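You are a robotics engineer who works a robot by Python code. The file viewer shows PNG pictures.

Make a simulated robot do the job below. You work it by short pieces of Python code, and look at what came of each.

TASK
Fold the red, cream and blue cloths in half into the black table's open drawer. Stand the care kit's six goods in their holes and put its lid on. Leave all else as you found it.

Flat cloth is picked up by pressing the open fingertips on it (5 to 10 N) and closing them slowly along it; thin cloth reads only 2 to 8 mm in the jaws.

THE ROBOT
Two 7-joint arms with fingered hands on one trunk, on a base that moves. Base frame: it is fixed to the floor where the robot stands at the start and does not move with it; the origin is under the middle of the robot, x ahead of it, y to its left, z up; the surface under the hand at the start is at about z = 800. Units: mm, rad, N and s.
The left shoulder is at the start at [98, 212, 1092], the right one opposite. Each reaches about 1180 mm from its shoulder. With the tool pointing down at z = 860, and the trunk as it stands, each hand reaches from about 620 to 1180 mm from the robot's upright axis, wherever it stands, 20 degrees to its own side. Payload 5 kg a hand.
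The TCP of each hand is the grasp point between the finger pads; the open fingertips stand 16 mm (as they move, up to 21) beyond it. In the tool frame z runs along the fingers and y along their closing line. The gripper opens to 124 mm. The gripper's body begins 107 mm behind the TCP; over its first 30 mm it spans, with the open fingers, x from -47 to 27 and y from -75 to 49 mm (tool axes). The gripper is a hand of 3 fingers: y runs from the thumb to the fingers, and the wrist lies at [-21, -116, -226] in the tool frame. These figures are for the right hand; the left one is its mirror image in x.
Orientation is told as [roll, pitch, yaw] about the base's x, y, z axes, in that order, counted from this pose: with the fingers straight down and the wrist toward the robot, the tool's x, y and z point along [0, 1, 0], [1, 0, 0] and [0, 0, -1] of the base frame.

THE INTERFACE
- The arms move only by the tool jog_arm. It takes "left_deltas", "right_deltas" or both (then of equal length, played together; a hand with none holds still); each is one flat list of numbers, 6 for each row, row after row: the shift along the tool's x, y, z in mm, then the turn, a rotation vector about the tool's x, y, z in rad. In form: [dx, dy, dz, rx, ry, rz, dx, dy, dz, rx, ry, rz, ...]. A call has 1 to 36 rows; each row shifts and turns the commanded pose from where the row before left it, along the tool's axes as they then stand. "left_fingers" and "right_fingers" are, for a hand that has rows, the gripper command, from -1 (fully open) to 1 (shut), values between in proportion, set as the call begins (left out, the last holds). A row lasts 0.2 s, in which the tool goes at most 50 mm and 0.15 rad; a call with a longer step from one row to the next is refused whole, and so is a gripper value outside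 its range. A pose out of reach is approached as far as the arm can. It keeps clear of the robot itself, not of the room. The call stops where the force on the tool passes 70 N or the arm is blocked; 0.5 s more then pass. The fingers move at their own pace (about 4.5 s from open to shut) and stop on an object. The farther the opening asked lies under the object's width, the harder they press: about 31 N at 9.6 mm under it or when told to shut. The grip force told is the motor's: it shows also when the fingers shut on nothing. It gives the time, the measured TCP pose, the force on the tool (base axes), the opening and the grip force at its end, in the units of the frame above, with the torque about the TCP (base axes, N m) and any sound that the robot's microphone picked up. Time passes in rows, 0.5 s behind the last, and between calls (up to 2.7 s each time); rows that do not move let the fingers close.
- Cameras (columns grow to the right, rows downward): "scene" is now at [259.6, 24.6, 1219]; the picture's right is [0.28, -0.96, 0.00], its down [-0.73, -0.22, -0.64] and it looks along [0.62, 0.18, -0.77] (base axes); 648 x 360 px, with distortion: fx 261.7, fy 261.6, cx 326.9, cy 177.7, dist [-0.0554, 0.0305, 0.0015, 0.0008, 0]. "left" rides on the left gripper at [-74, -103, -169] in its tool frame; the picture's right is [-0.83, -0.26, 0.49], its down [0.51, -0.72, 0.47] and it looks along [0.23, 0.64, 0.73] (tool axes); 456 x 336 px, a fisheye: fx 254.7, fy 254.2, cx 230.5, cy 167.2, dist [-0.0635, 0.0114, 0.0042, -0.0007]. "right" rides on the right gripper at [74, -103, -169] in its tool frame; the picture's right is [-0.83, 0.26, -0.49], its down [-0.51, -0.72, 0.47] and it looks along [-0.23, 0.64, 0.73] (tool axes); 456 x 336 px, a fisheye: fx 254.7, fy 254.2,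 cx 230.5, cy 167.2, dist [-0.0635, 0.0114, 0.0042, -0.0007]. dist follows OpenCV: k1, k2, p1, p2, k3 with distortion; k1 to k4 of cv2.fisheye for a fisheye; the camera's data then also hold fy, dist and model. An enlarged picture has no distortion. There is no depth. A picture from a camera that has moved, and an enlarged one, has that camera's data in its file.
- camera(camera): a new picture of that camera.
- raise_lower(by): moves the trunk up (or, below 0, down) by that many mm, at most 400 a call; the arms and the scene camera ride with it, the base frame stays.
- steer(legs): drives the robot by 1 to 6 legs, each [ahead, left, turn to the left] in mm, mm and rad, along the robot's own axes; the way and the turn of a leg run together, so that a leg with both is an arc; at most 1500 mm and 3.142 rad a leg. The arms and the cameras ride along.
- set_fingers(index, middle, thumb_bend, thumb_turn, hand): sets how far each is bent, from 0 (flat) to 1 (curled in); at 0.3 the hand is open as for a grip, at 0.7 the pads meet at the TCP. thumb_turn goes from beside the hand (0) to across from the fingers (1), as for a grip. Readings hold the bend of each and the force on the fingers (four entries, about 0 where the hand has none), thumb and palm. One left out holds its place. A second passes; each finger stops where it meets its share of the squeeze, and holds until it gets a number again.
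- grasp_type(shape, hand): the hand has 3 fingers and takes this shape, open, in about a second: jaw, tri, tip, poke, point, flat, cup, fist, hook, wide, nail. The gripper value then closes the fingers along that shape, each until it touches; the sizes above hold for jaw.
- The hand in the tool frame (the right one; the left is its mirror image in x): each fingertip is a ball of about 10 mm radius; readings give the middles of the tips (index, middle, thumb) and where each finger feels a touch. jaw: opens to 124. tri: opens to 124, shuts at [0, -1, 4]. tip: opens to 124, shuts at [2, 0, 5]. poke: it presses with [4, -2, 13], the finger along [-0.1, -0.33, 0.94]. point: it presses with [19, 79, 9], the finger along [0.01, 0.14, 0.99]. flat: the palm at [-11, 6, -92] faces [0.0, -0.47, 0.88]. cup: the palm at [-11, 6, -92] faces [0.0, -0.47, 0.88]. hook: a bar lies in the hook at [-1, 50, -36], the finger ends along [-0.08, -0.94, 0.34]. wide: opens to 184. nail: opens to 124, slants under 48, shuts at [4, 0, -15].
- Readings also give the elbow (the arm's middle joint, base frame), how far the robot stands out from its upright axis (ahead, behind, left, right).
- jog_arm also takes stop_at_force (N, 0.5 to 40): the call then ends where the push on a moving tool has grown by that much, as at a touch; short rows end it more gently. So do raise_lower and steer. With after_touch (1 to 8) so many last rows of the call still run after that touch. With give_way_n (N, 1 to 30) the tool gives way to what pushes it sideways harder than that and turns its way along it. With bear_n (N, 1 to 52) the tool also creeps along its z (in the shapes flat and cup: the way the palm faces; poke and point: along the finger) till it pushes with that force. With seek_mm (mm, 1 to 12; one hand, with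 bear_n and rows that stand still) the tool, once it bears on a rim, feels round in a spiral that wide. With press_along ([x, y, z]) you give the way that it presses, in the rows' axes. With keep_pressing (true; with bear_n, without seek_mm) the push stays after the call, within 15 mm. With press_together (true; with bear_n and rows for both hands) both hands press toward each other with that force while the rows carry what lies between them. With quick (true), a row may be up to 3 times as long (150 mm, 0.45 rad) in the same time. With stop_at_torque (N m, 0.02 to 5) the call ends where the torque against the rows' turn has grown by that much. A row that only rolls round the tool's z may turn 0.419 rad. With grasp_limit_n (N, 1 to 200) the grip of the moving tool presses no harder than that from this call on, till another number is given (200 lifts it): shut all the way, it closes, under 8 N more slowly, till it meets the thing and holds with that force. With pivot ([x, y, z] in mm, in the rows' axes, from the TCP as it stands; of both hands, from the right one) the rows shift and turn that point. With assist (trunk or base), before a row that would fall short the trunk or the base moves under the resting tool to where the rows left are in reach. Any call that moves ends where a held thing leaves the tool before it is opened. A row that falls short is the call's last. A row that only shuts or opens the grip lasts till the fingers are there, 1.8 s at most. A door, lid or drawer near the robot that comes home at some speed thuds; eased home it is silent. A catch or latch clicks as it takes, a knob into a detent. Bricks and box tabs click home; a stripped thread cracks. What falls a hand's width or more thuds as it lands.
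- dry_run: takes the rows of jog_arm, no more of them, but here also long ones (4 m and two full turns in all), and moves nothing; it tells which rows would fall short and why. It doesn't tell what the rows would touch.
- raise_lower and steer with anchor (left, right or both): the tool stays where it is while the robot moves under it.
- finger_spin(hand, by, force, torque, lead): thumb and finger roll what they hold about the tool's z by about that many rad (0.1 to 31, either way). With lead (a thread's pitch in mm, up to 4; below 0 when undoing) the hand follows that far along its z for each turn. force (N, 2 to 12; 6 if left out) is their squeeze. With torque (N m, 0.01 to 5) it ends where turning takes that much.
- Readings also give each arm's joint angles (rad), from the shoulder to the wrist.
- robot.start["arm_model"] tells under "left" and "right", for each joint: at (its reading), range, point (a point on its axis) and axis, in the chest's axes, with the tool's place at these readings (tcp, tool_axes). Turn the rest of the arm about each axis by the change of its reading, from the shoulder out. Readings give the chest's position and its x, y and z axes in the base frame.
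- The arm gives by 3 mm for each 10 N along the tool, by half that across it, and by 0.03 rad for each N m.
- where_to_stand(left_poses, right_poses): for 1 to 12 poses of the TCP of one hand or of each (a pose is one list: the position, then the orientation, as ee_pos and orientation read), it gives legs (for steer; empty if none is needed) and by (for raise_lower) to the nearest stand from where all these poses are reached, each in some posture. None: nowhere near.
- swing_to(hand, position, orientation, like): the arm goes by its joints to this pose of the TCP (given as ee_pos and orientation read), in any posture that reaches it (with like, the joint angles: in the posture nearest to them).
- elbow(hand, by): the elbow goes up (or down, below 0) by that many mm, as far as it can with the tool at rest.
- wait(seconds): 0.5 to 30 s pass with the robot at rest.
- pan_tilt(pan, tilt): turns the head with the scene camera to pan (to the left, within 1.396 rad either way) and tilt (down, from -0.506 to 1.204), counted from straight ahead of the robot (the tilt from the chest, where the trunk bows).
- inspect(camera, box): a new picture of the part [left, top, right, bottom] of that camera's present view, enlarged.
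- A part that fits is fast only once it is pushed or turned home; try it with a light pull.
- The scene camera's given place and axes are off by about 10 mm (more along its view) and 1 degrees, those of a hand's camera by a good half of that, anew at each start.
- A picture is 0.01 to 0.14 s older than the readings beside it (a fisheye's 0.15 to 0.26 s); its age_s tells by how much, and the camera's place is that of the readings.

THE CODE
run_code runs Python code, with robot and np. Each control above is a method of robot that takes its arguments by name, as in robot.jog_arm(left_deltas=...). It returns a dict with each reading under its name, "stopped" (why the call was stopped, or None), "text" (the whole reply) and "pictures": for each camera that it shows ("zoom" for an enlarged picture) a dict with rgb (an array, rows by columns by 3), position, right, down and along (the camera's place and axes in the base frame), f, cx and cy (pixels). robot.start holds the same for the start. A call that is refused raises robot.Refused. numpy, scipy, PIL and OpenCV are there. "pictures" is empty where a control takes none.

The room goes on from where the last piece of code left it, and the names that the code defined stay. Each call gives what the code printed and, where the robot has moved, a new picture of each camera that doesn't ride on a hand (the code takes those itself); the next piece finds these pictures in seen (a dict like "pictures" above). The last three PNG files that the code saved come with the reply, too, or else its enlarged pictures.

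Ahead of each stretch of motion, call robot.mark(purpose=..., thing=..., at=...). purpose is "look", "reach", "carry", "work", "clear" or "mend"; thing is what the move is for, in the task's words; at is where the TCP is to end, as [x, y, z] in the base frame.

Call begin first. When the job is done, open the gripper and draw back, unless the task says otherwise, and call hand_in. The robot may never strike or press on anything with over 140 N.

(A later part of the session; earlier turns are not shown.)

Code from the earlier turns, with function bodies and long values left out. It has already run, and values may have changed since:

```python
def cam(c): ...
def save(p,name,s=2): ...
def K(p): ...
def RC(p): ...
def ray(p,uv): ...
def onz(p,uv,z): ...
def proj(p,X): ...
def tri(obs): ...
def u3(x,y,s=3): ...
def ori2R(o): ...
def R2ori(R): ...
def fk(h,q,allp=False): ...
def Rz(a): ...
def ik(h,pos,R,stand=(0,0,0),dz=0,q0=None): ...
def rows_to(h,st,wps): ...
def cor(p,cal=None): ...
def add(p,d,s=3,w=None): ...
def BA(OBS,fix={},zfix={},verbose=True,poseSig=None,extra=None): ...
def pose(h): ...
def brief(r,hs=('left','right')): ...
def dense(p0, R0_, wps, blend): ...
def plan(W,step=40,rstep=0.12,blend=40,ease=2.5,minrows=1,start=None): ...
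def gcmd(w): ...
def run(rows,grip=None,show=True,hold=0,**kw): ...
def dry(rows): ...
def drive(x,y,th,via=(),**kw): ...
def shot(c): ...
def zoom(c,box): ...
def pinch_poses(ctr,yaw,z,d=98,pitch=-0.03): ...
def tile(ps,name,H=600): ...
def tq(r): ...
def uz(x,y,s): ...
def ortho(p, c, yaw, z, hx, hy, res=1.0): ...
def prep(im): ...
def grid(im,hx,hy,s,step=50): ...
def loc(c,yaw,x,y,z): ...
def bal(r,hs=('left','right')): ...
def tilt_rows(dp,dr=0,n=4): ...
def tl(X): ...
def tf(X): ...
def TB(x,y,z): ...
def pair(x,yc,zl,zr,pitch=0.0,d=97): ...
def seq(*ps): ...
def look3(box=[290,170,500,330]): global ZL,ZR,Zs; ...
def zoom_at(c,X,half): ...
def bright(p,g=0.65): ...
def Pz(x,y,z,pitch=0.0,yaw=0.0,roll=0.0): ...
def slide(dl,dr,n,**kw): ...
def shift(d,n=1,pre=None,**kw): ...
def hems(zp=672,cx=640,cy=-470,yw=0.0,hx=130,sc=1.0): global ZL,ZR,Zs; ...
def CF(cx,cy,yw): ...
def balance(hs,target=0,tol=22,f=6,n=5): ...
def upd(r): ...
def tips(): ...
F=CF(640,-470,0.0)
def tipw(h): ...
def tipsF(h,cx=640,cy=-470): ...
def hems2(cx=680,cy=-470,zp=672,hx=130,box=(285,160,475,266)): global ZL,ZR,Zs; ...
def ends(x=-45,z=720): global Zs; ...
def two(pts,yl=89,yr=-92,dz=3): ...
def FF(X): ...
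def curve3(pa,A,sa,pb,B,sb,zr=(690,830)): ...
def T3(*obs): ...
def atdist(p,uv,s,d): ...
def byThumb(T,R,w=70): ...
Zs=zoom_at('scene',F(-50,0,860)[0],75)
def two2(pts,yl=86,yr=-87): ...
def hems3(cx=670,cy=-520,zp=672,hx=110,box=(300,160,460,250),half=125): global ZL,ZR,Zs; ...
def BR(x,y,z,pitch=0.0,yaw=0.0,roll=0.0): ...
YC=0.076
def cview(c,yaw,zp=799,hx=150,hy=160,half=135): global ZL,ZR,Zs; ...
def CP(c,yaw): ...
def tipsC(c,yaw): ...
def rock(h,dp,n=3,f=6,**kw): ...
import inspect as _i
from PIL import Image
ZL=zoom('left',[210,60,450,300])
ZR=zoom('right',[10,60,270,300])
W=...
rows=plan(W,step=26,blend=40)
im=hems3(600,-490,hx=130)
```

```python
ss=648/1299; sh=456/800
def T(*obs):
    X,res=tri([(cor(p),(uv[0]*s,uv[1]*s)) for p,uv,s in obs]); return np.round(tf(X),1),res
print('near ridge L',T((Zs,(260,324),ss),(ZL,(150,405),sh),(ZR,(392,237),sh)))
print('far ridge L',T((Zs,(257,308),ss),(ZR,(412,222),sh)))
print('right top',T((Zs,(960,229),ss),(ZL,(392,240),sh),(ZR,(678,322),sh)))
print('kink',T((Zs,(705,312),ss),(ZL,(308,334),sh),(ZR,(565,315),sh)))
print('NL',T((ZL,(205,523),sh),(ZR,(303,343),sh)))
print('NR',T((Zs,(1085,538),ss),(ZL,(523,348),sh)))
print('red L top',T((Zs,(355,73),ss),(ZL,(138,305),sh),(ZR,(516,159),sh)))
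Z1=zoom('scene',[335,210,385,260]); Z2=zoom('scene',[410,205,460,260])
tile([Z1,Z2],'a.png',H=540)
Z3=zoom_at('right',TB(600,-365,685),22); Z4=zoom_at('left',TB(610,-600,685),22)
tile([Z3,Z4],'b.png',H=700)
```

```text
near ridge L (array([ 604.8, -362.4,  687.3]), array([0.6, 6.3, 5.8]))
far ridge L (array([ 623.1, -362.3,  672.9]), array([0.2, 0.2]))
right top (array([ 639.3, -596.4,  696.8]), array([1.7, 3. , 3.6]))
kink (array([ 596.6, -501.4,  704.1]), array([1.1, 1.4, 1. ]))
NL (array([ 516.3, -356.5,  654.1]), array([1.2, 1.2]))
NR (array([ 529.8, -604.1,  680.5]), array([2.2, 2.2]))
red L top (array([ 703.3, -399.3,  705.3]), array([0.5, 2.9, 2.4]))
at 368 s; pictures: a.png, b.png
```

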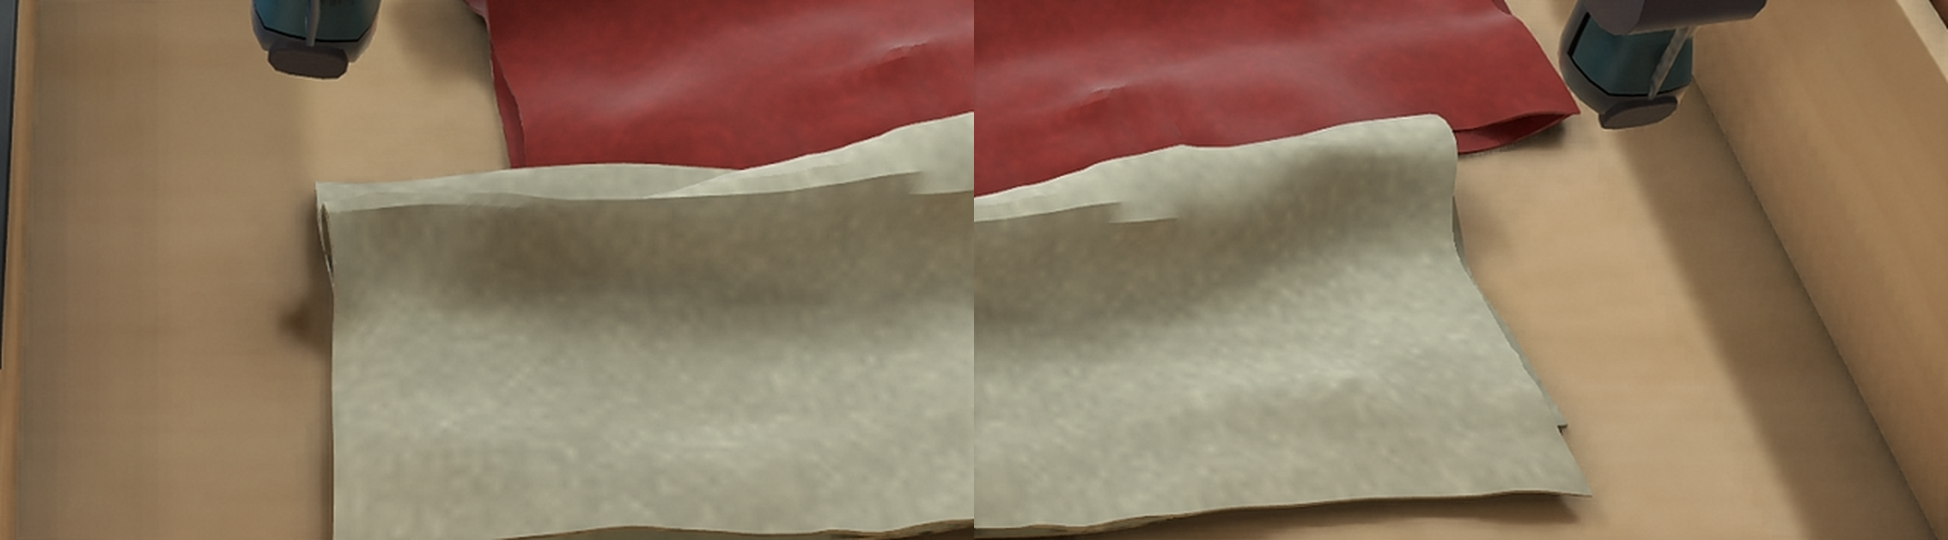

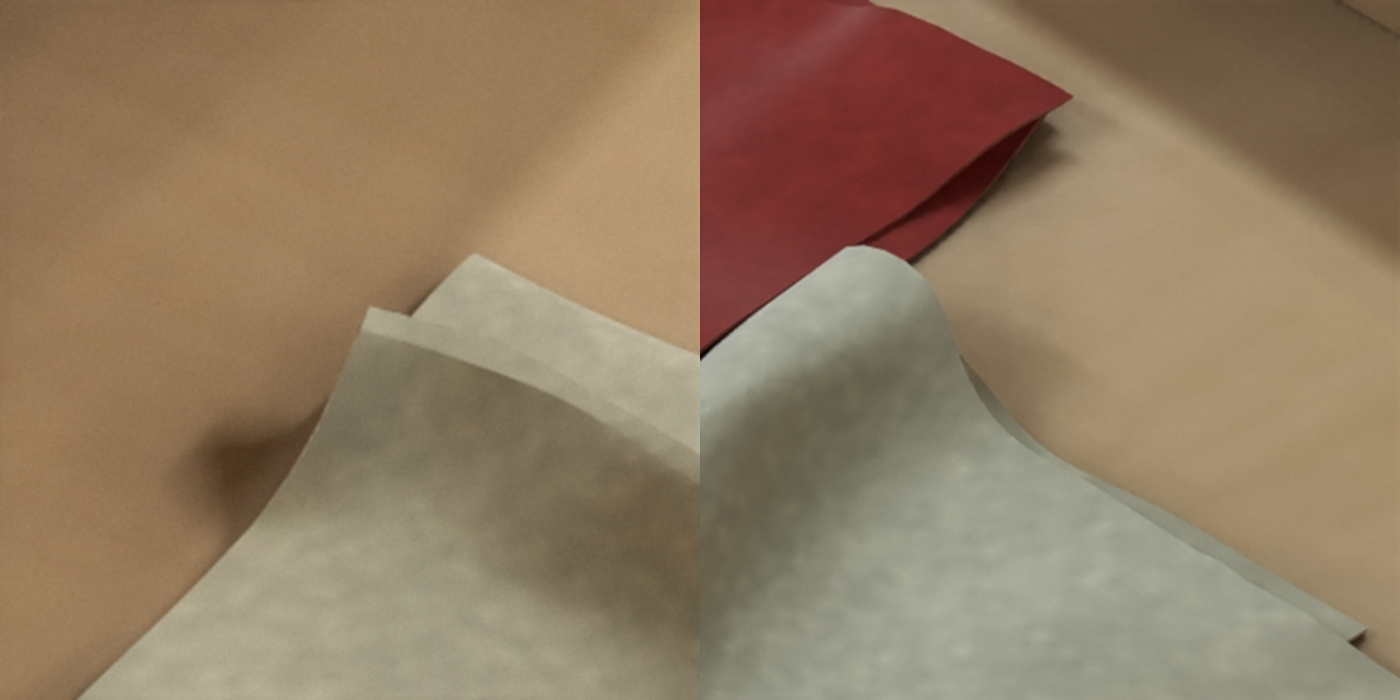

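```python
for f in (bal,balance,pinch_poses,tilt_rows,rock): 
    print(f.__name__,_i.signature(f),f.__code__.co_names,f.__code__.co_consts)
Zb=zoom('scene',[145,165,345,285]); tile([Zb],'a.png',H=720)
BLU=(542,-95.5); GB=CP(BLU,YC)
W={'left':[GB(10,95,870,0.0),GB(10,95,825,0.0)],'right':[GB(10,-95,873,0.0),GB(10,-95,828,0.0)]}
rows=plan(W,step=35,blend=30); print(len(rows['left'])); dry(rows)
o=ortho(Zb,BLU,YC,798,150,160,0.5) if False else None
```

```text
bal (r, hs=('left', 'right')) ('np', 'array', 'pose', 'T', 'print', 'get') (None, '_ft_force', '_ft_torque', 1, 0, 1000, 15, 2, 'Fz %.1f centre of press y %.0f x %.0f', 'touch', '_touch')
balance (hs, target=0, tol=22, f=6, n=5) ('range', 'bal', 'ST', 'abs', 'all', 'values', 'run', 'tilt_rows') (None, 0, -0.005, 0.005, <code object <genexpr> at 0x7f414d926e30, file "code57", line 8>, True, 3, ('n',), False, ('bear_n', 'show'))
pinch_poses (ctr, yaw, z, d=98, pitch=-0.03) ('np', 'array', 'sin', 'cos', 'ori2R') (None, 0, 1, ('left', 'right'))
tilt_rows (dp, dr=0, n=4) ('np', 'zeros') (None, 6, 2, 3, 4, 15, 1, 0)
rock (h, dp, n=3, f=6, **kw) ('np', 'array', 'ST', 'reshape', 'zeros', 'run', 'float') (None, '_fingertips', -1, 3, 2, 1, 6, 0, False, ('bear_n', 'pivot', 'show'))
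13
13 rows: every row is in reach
at 368 s; pictures: scene, a.png
```

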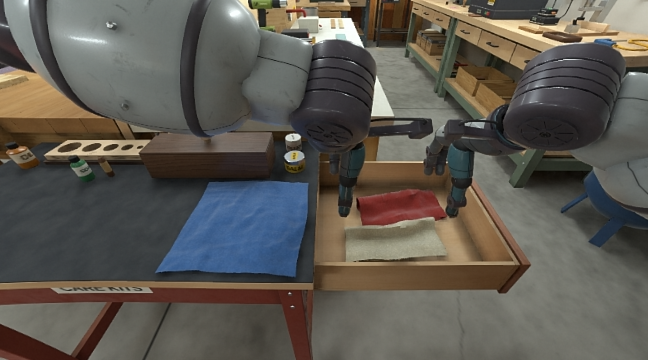

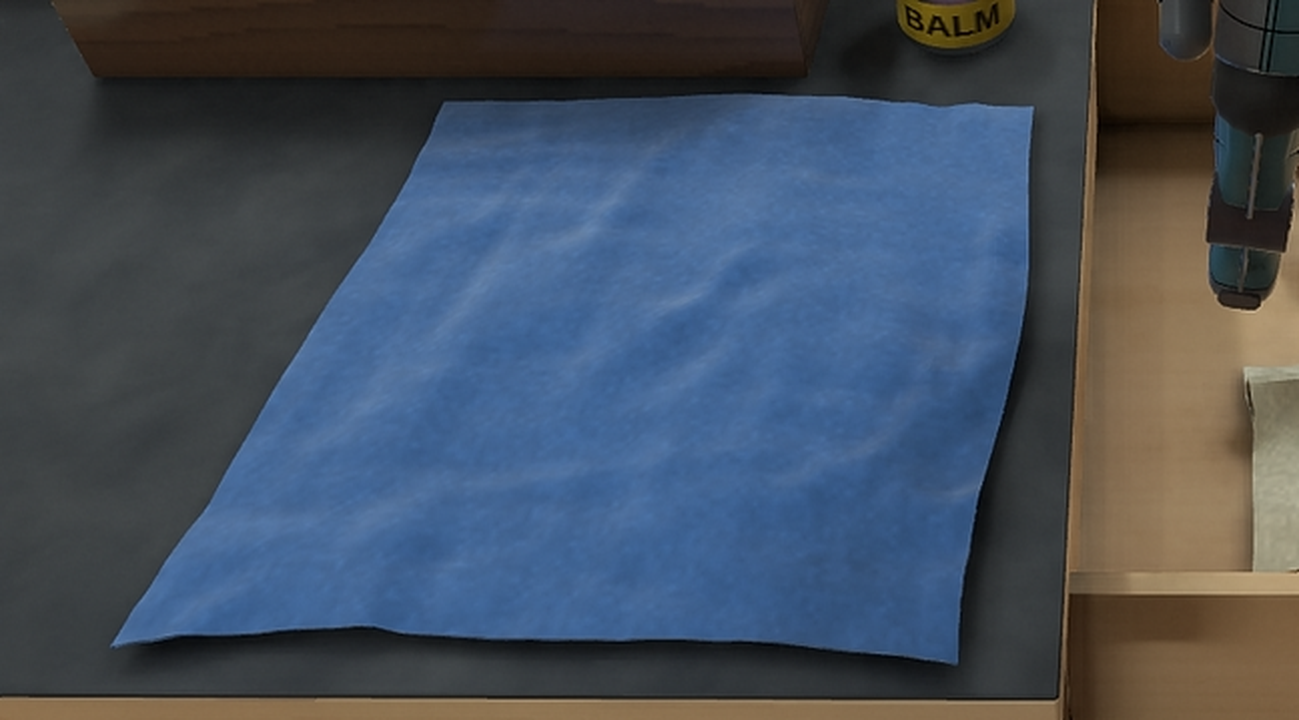

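```python
cs=[onz(cor(Zb),(u*ss,v*ss),800) for u,v in [(112,646),(958,663),(443,102),(1033,107)]]
print(np.round(cs,1), np.mean(cs,0))
BLU=tuple(np.mean(cs,0)[:2]); 
d=(cs[2]+cs[3]-cs[0]-cs[1]); e=(cs[0]+cs[2]-cs[1]-cs[3]); print(np.arctan2(d[1],d[0]),np.arctan2(-e[0],e[1]))
GB=CP(BLU,YC)
W={'left':[GB(10,60,878,0.0),GB(10,95,832,-0.002)],'right':[GB(10,-130,881,0.0),GB(10,-95,835,-0.014)]}
rows=plan(W,step=35,blend=40); print(len(rows['left'])); dry(rows)
robot.mark(purpose="reach",thing="blue cloth",at=[float(v) for v in GB(10,95,812)[0]])
r=run(rows,grip={'left':gcmd(90),'right':gcmd(90)})
im=cview(BLU,YC); Image.fromarray(im).save('cv.png'); tipsC(BLU,YC)
```

```text
[[ 408.6   21.5  800. ]
 [ 427.1 -228.5  800. ]
 [ 656.5   35.   800. ]
 [ 676.5 -212.5  800. ]] [542.18 -96.11 800.  ]
0.059089447188670804 0.07738100624236048
12
12 rows: every row is in reach
t 371.0 stopped None base [-78.0, -336.0, 0.095]
  left [545.6, -0.3, 831.2] [0.0, -0.005, 0.077] F [0.1, -0.1, 0.3] w 92.1 g 0.1 ff [0.0, 0.1, 0.0, 0.0, 0.1, 0.0] tips [[-9.0, 53.6, 5.3], [15.9, 56.0, 4.7], [0.5, -55.7, 3.4]]
  right [556.6, -190.6, 833.9] [-0.003, -0.009, 0.082] F [0.1, -0.1, -0.6] w 90.3 g 0.1 ff [0.0, 0.1, 0.1, 0.0, 0.1, 0.0] tips [[7.6, 54.8, 4.4], [-15.6, 54.8, 4.9], [0.7, -56.2, 3.1]]
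  > left joints allow a turn about the tool's z of: [4.014, -1.92]
  > right joints allow a turn about the tool's z of: [1.396, -4.363]
  > stops so far: 1
left [[64.3, 86.3, 826.2], [66.7, 111.2, 826.8], [-45.0, 95.7, 827.5]]
right [[62.0, -87.4, 830.0], [62.1, -110.6, 829.5], [-49.0, -95.0, 830.3]]
at 371 s; pictures: scene, cv.png
```

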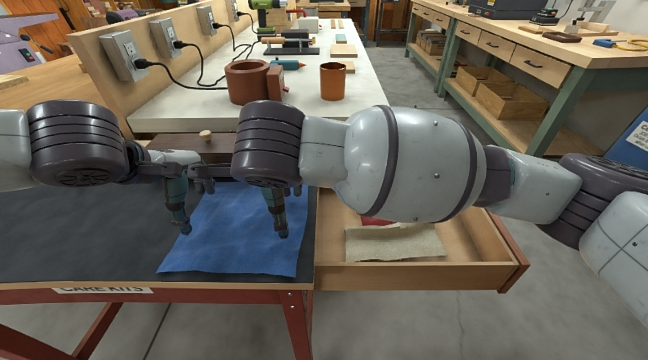

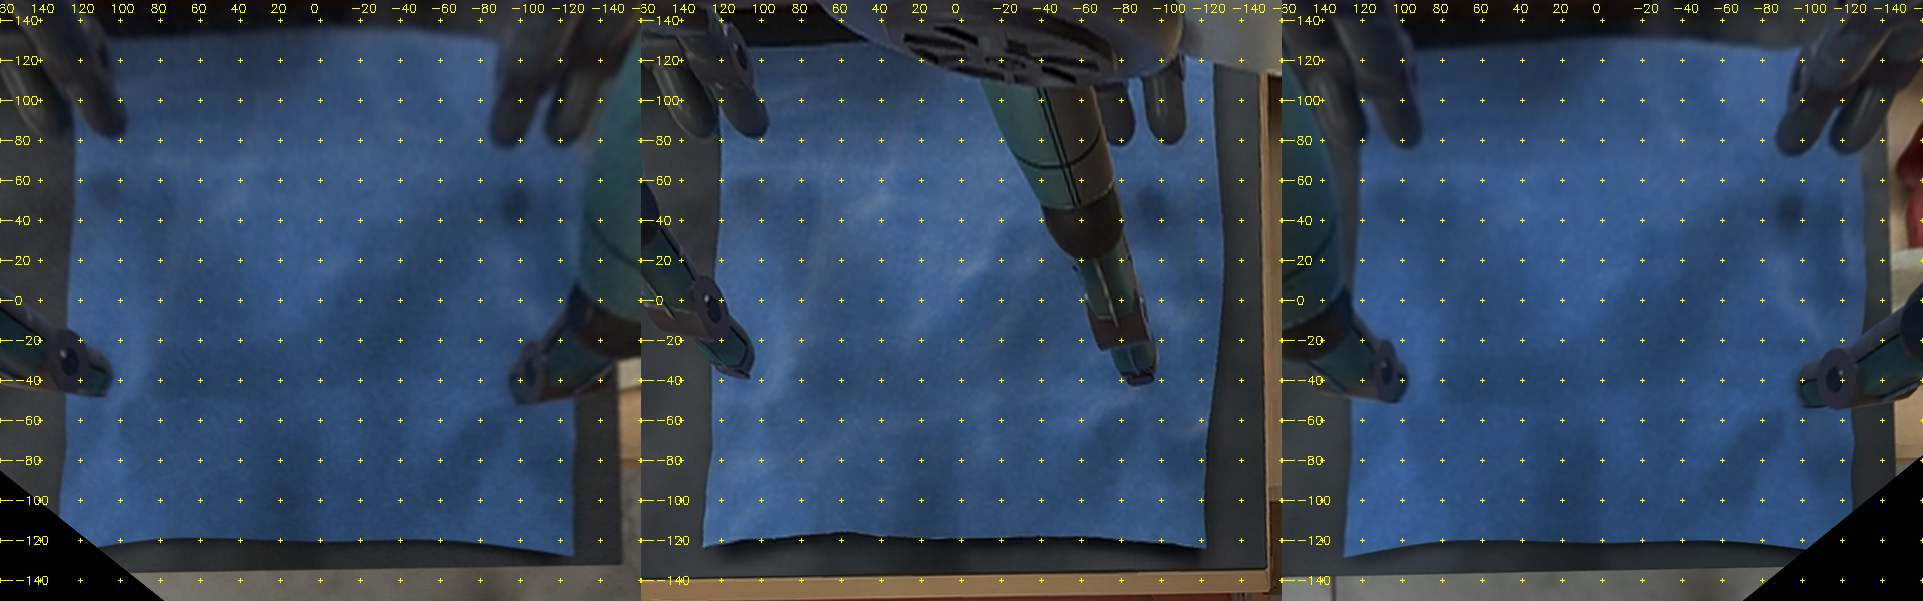

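```python
W={'left':[GB(12,90,816,-0.002)],'right':[GB(13,-97,819,-0.014)]}
rows=plan(W,step=8,blend=5,minrows=3)
r=run(rows,show=False)
robot.mark(purpose="work",thing="blue cloth",at=[float(v) for v in GB(12,90,811)[0]])
r=run({'left':np.zeros((6,6)),'right':np.zeros((6,6))},bear_n=9)
bal(r); tipsC(BLU,YC)
```

```text
t 374.0 stopped None base [-78.0, -336.0, 0.095]
  left [547.2, -6.9, 811.7] [0.002, -0.004, 0.077] F [0.8, 1.3, 9.3] w 85.1 g 0.7 ff [0.0, 2.2, 0.0, 0.0, 0.0, 0.0] tips [[-9.0, 50.8, 4.9], [16.0, 53.7, 4.5], [1.3, -54.3, 3.8]]
  right [563.0, -191.8, 815.7] [-0.003, -0.018, 0.073] F [1.5, 0.5, 8.4] w 90.3 g 0.0 ff [0.0, 0.0, 0.0, 0.0, 0.1, 0.1] tips [[7.6, 54.8, 4.4], [-15.6, 54.8, 4.9], [0.1, -54.2, 4.0]]
  > left joints allow a turn about the tool's z of: [4.014, -1.745]
  > right joints allow a turn about the tool's z of: [1.396, -4.363]
  > stops so far: 1
left Fz 9.3 centre of press y -14 x -1 touch [None, [11.5, 53.6, 15.7], None]
right Fz 8.4 centre of press y -17 x -2 touch None
left [[62.6, 79.6, 807.0], [65.5, 104.6, 807.4], [-42.5, 89.8, 807.7]]
right [[68.4, -89.6, 812.3], [68.3, -112.8, 811.8], [-40.6, -96.7, 810.7]]
at 374 s; pictures: scene
```

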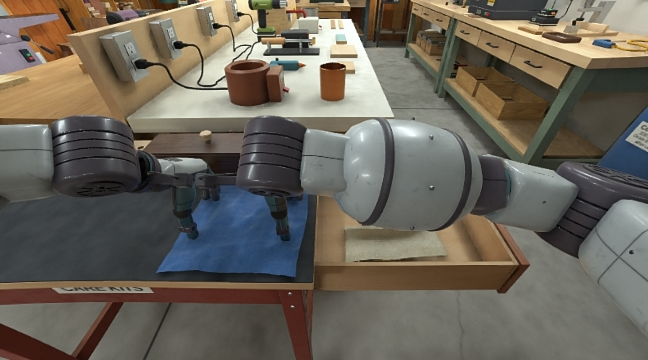

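```python
r=run({'left':np.zeros((14,6)),'right':np.zeros((14,6))},grip={'left':1,'right':1},bear_n=9.5)
im=cview(BLU,YC); Image.fromarray(im).save('cv.png'); tipsC(BLU,YC)
tile([ZL,ZR],'c.png',H=800)
```

```text
t 379.6 stopped None base [-78.0, -336.0, 0.095]
  left [546.9, -5.0, 813.0] [0.0, -0.009, 0.08] F [-0.1, 3.9, 8.6] w 1.9 g 31.0 ff [4.7, 0.0, 0.0, 0.1, 0.0, 0.0] tips [[-11.5, 15.6, 5.4], [14.6, 0.4, 0.8], [-5.7, -3.3, 0.5]]
  right [564.0, -191.6, 815.1] [0.0, -0.016, 0.073] F [1.4, -0.3, 10.0] w 0.0 g 31.4 ff [0.1, 0.0, 0.0, 0.0, 1.7, 0.1] tips [[8.9, 1.5, 5.3], [-13.1, -1.1, 4.2], [1.5, -13.9, 2.1]]
  > left joints allow a turn about the tool's z of: [4.014, -1.745]
  > right joints allow a turn about the tool's z of: [0.698, -4.363]
  > stops so far: 1
left [[27.3, 79.1, 807.7], [12.0, 105.1, 812.2], [8.4, 84.8, 812.5]]
right [[16.1, -88.0, 809.8], [13.4, -110.0, 810.9], [0.7, -95.3, 812.8]]
at 380 s; pictures: scene, cv.png, c.png
```

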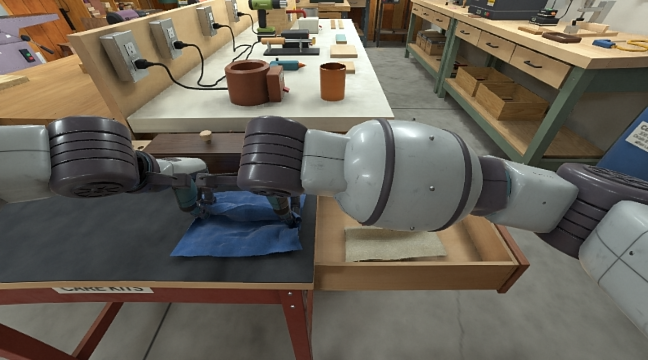

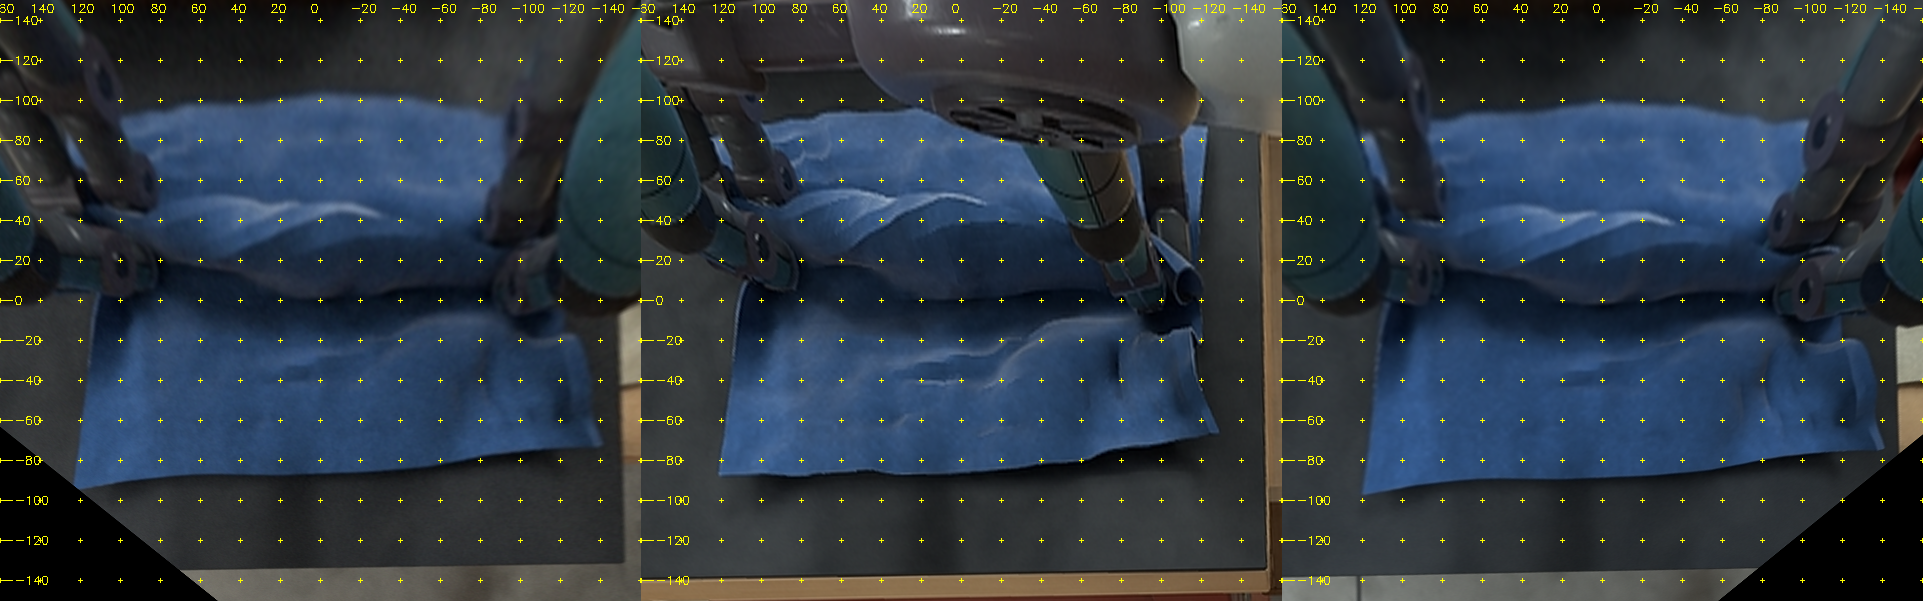

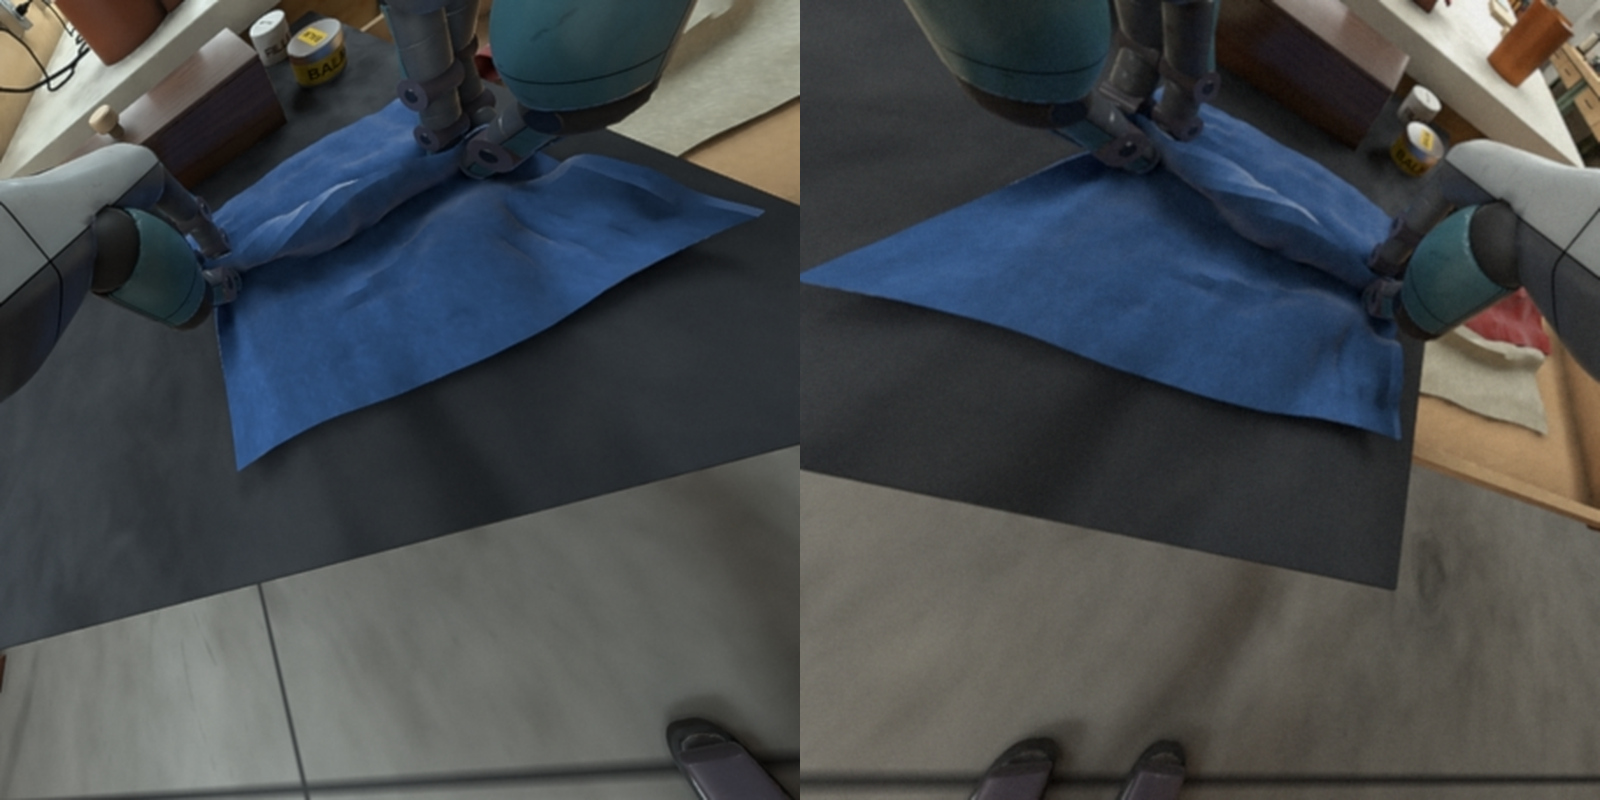

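```python
PL=pose('left')[0]; PR=pose('right')[0]
A=[zoom_at('left',PR,26),zoom_at('right',PR,34),zoom_at('right',PL,26),zoom_at('left',PL,34)]
def br(p,g=1.8):
    q=dict(p); q['rgb']=np.clip(255*(p['rgb']/255.)**(1/g),0,255).astype(np.uint8); return q
tile([br(A[0]),br(A[1])],'a.png',H=800); tile([br(A[2]),br(A[3])],'b.png',H=800)
B=[zoom('scene',[262,195,312,245]),zoom('scene',[172,190,222,240])]
tile([br(B[1]),br(B[0])],'c.png',H=540)
```

```text
at 380 s; pictures: a.png, b.png, c.png
```

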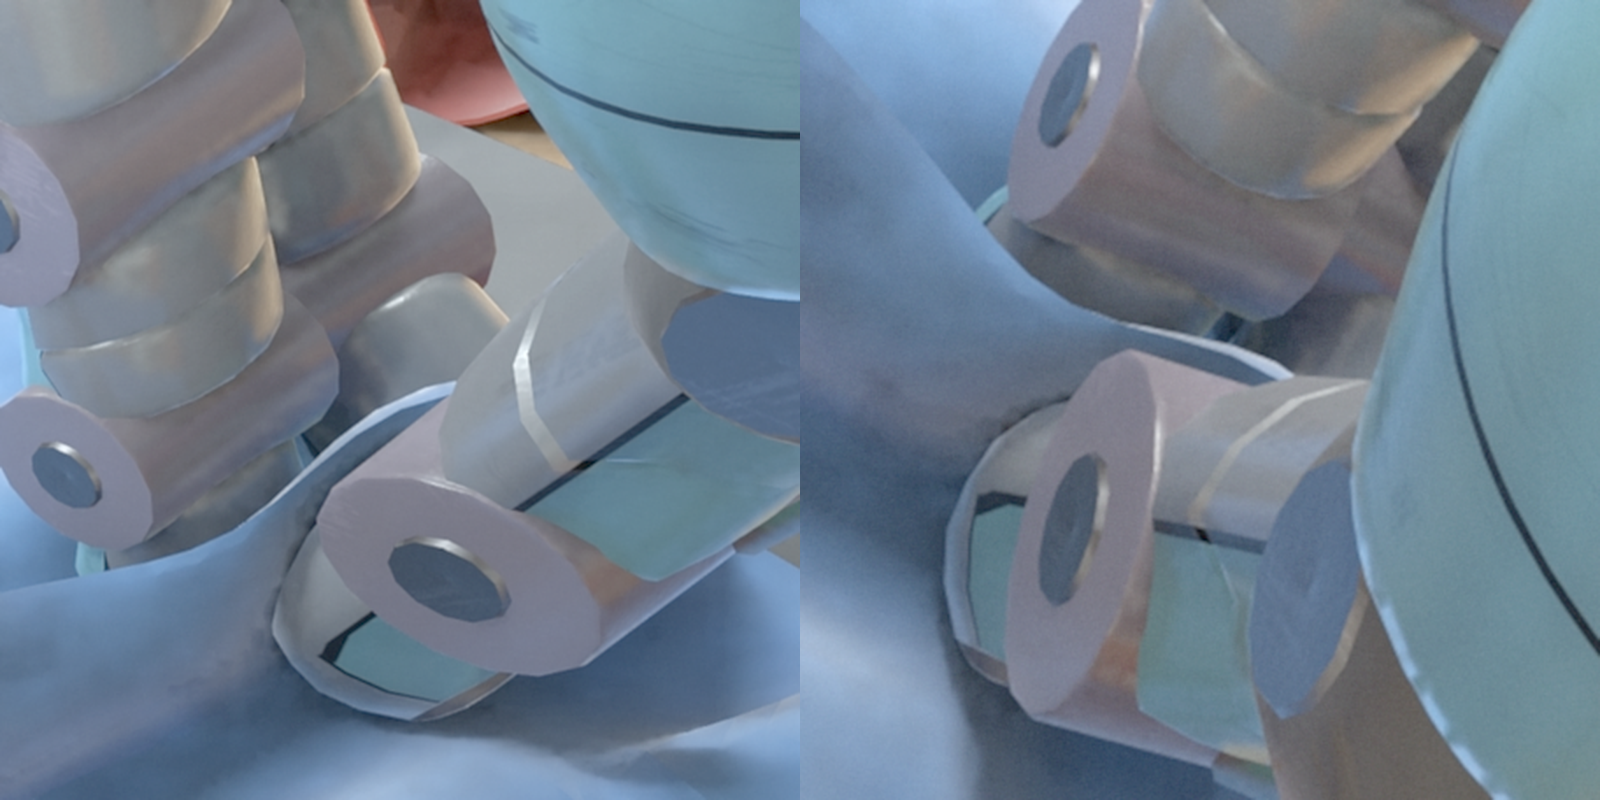

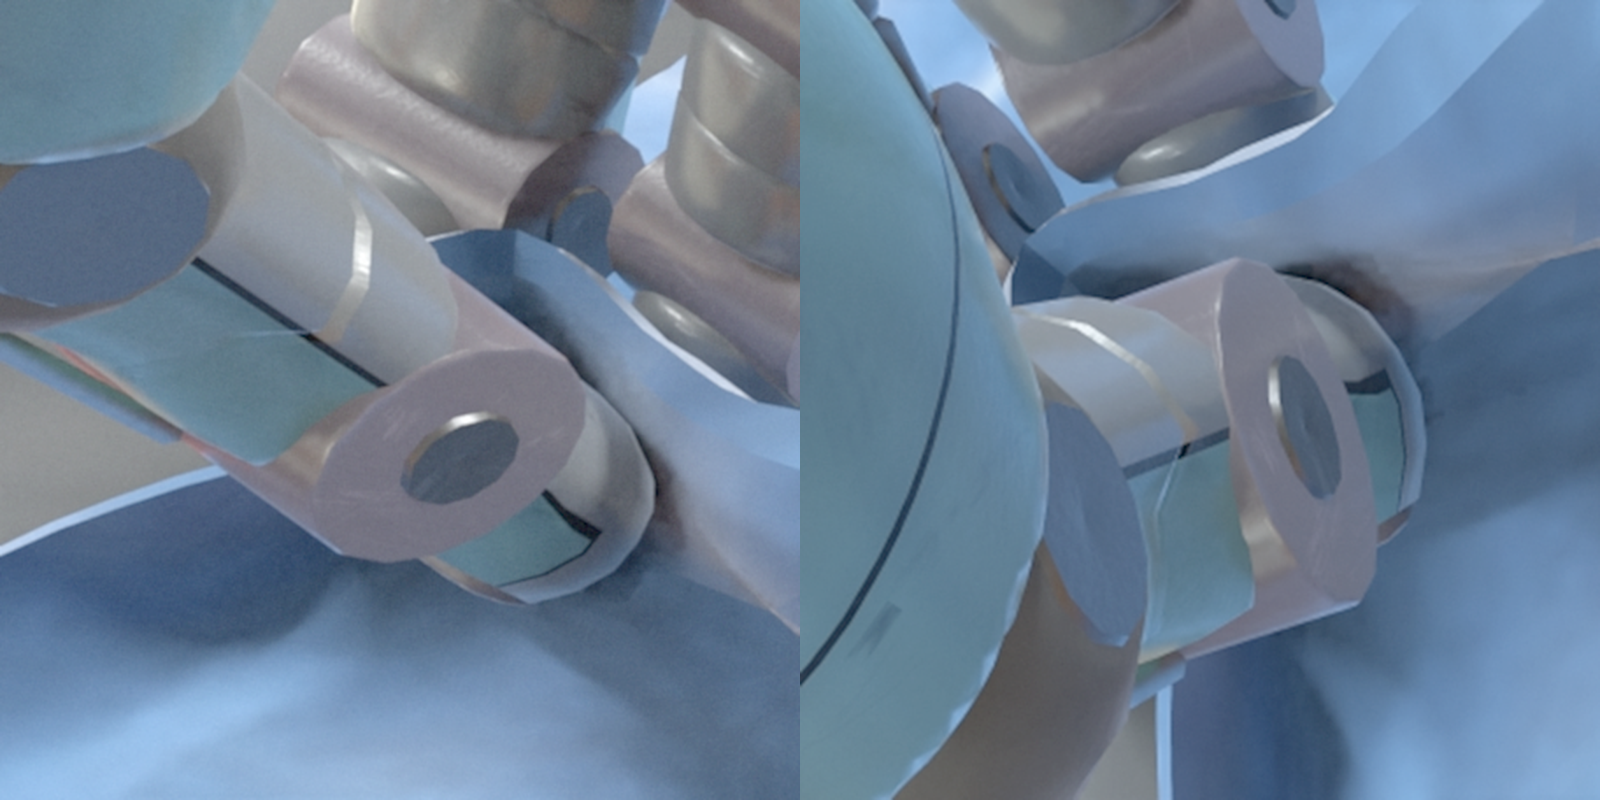

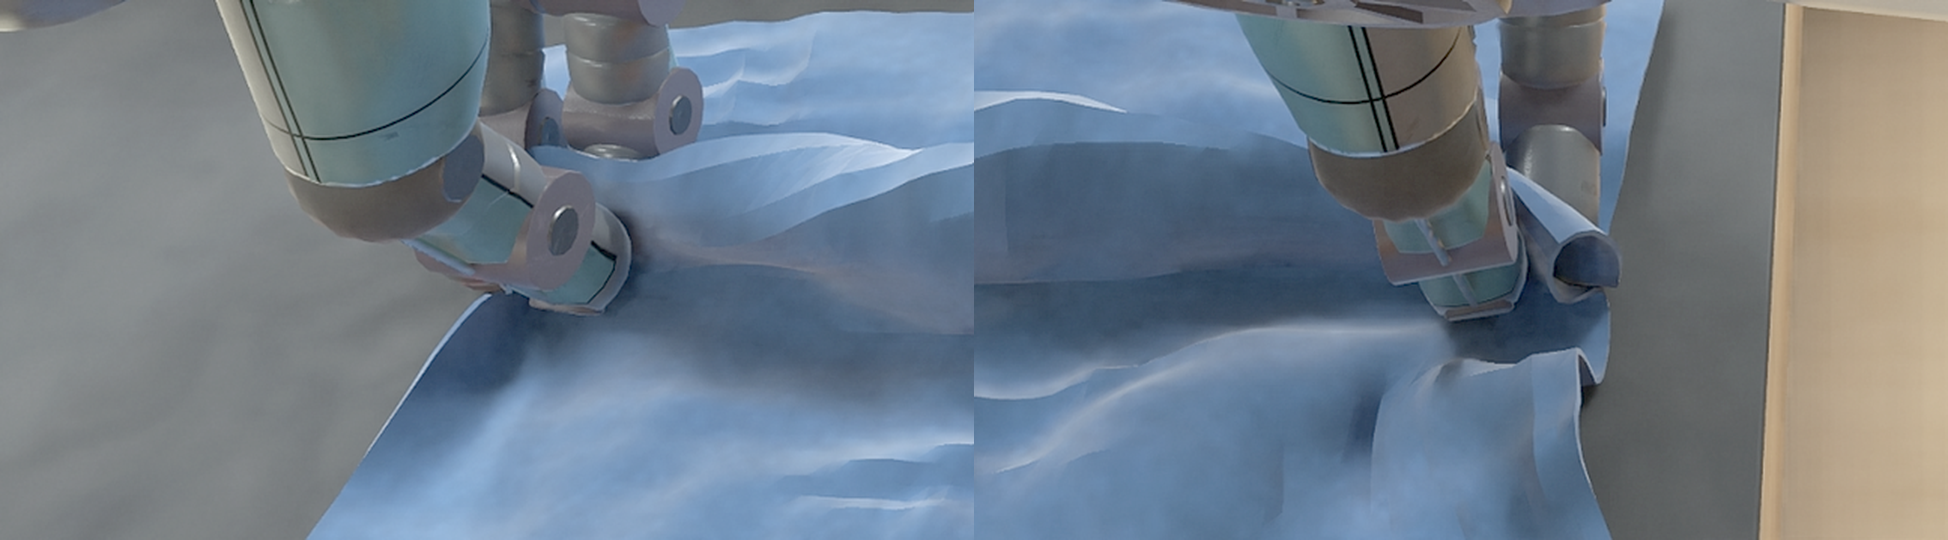

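```python
W={'left':[GB(12,90,880,0.0),GB(6,70,945,0.08)],'right':[GB(14,-97,883,0.0),GB(8,-117,948,0.08)]}
rows=plan(W,step=18,blend=40); print(len(rows['left']))
robot.mark(purpose="carry",thing="blue cloth",at=[float(v) for v in F(-130,85,800)[0]])
r=run(rows)
L=shot('left');Rr=shot('right')
tile([br(L,1.4),br(Rr,1.4)],'h.png',H=700)
Zb=zoom('scene',[150,140,350,260]); tile([br(Zb,1.4)],'b.png',H=720)
```

```text
11
t 382.3 stopped None base [-78.0, -336.0, 0.095]
  left [543.7, -26.6, 940.1] [0.002, 0.092, 0.07] F [0.3, 0.4, -0.3] w 1.9 g 31.1 ff [0.1, 0.1, 0.0, 0.0, 0.0, 0.1] tips [[-11.5, 15.6, 5.4], [14.6, 0.4, 0.8], [-5.7, -3.3, 0.5]]
  right [558.6, -212.3, 943.2] [-0.005, 0.077, 0.079] F [-0.2, -0.3, -0.5] w 0.0 g 31.4 ff [0.1, 0.0, 0.0, 0.0, 0.1, 0.1] tips [[8.9, 1.5, 5.3], [-12.6, 0.0, 4.4], [1.5, -13.9, 2.1]]
  > left joints allow a turn about the tool's z of: [3.84, -2.269]
  > right joints allow a turn about the tool's z of: [2.094, -4.189]
  > stops so far: 1
at 383 s; pictures: scene, h.png, b.png
```

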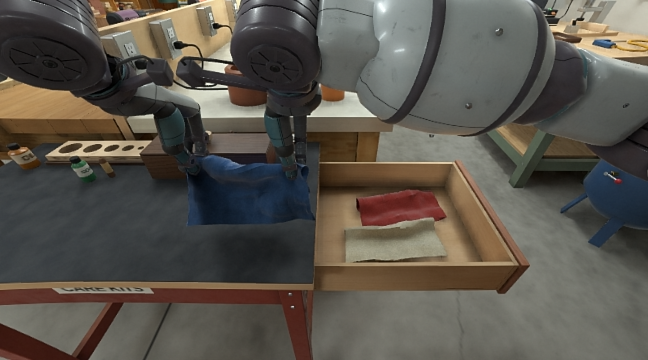

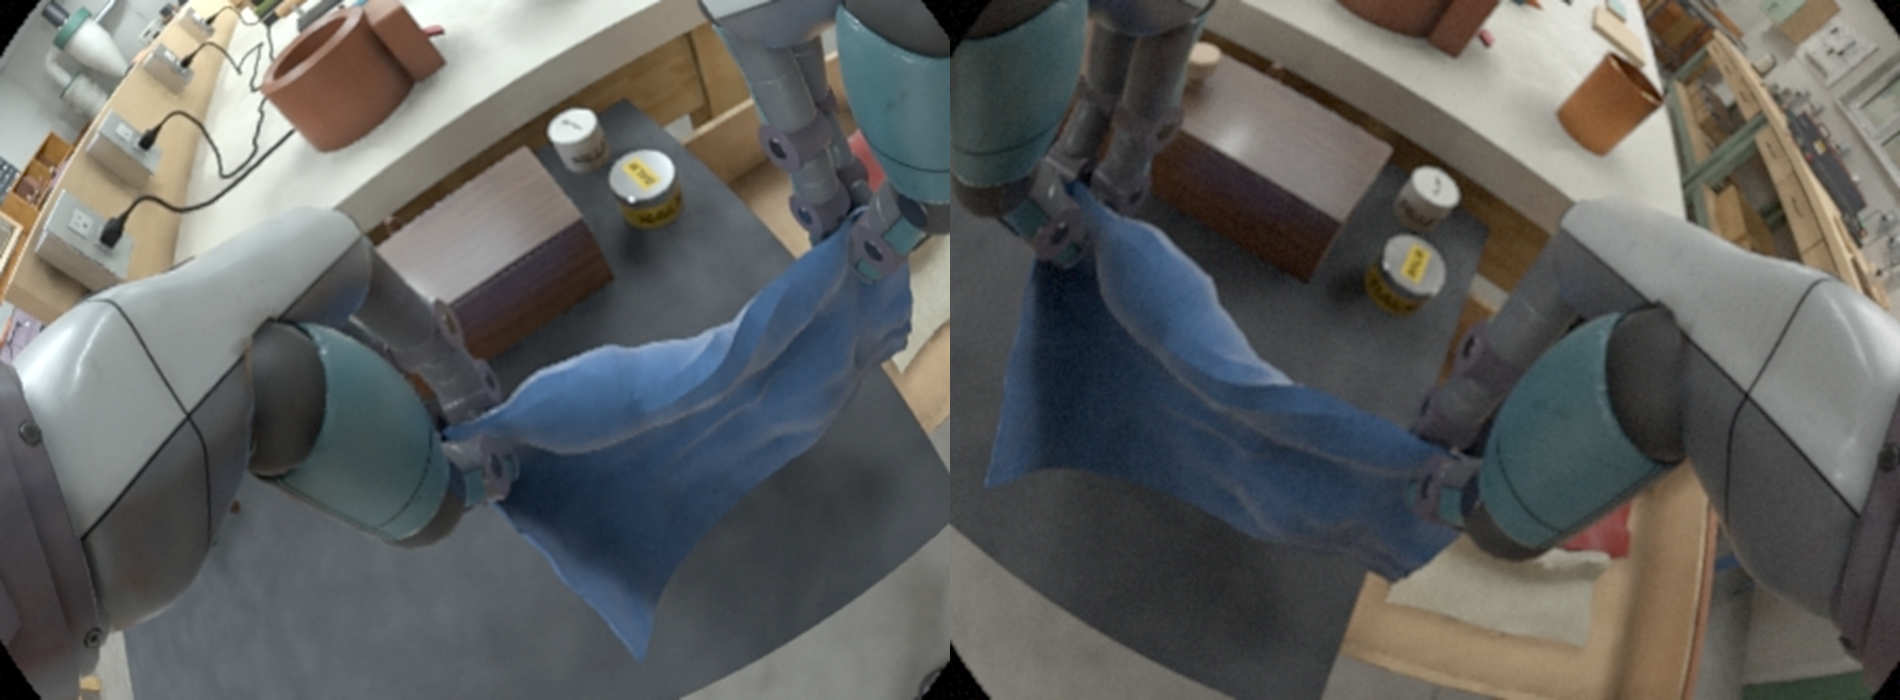

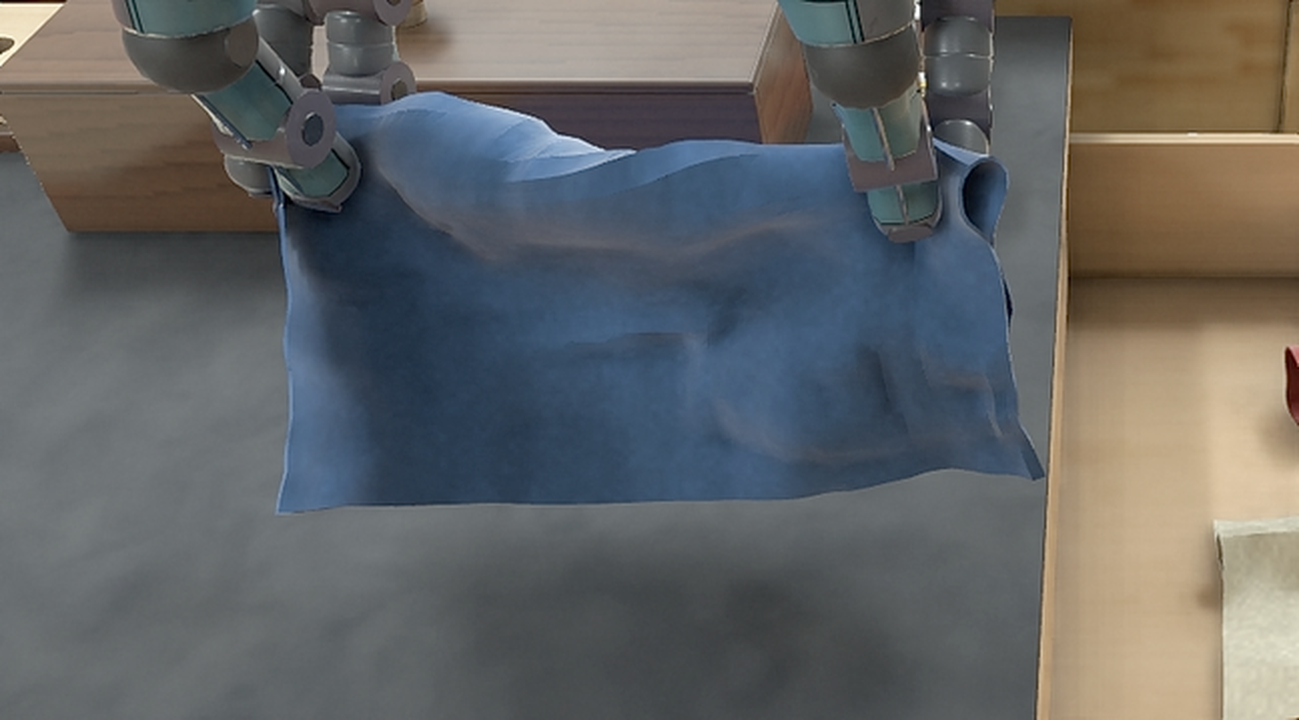

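```python
k=336/700
print('TCP',tf(pose('left')[0]),tf(pose('right')[0]))
print('NL',T((Zb,(277,513),ss),(L,(642,660),k),(Rr,(35,487),k)))
print('NR',T((Zb,(1043,475),ss),(Rr,(442,582),k)))
L10=zoom('left',[250,35,345,130]); R10=zoom('right',[170,65,265,160])
tile([L10,R10],'a.png',H=912)
```

```text
TCP [539.33 -73.74 940.1 ] [ 538.04 -260.03  943.2 ]
NL (array([437.5, -92.3, 896.8]), array([0.2, 0.9, 1. ]))
NR (array([ 503.1, -294.8,  839.6]), array([0.2, 0.2]))
at 383 s; pictures: a.png
```

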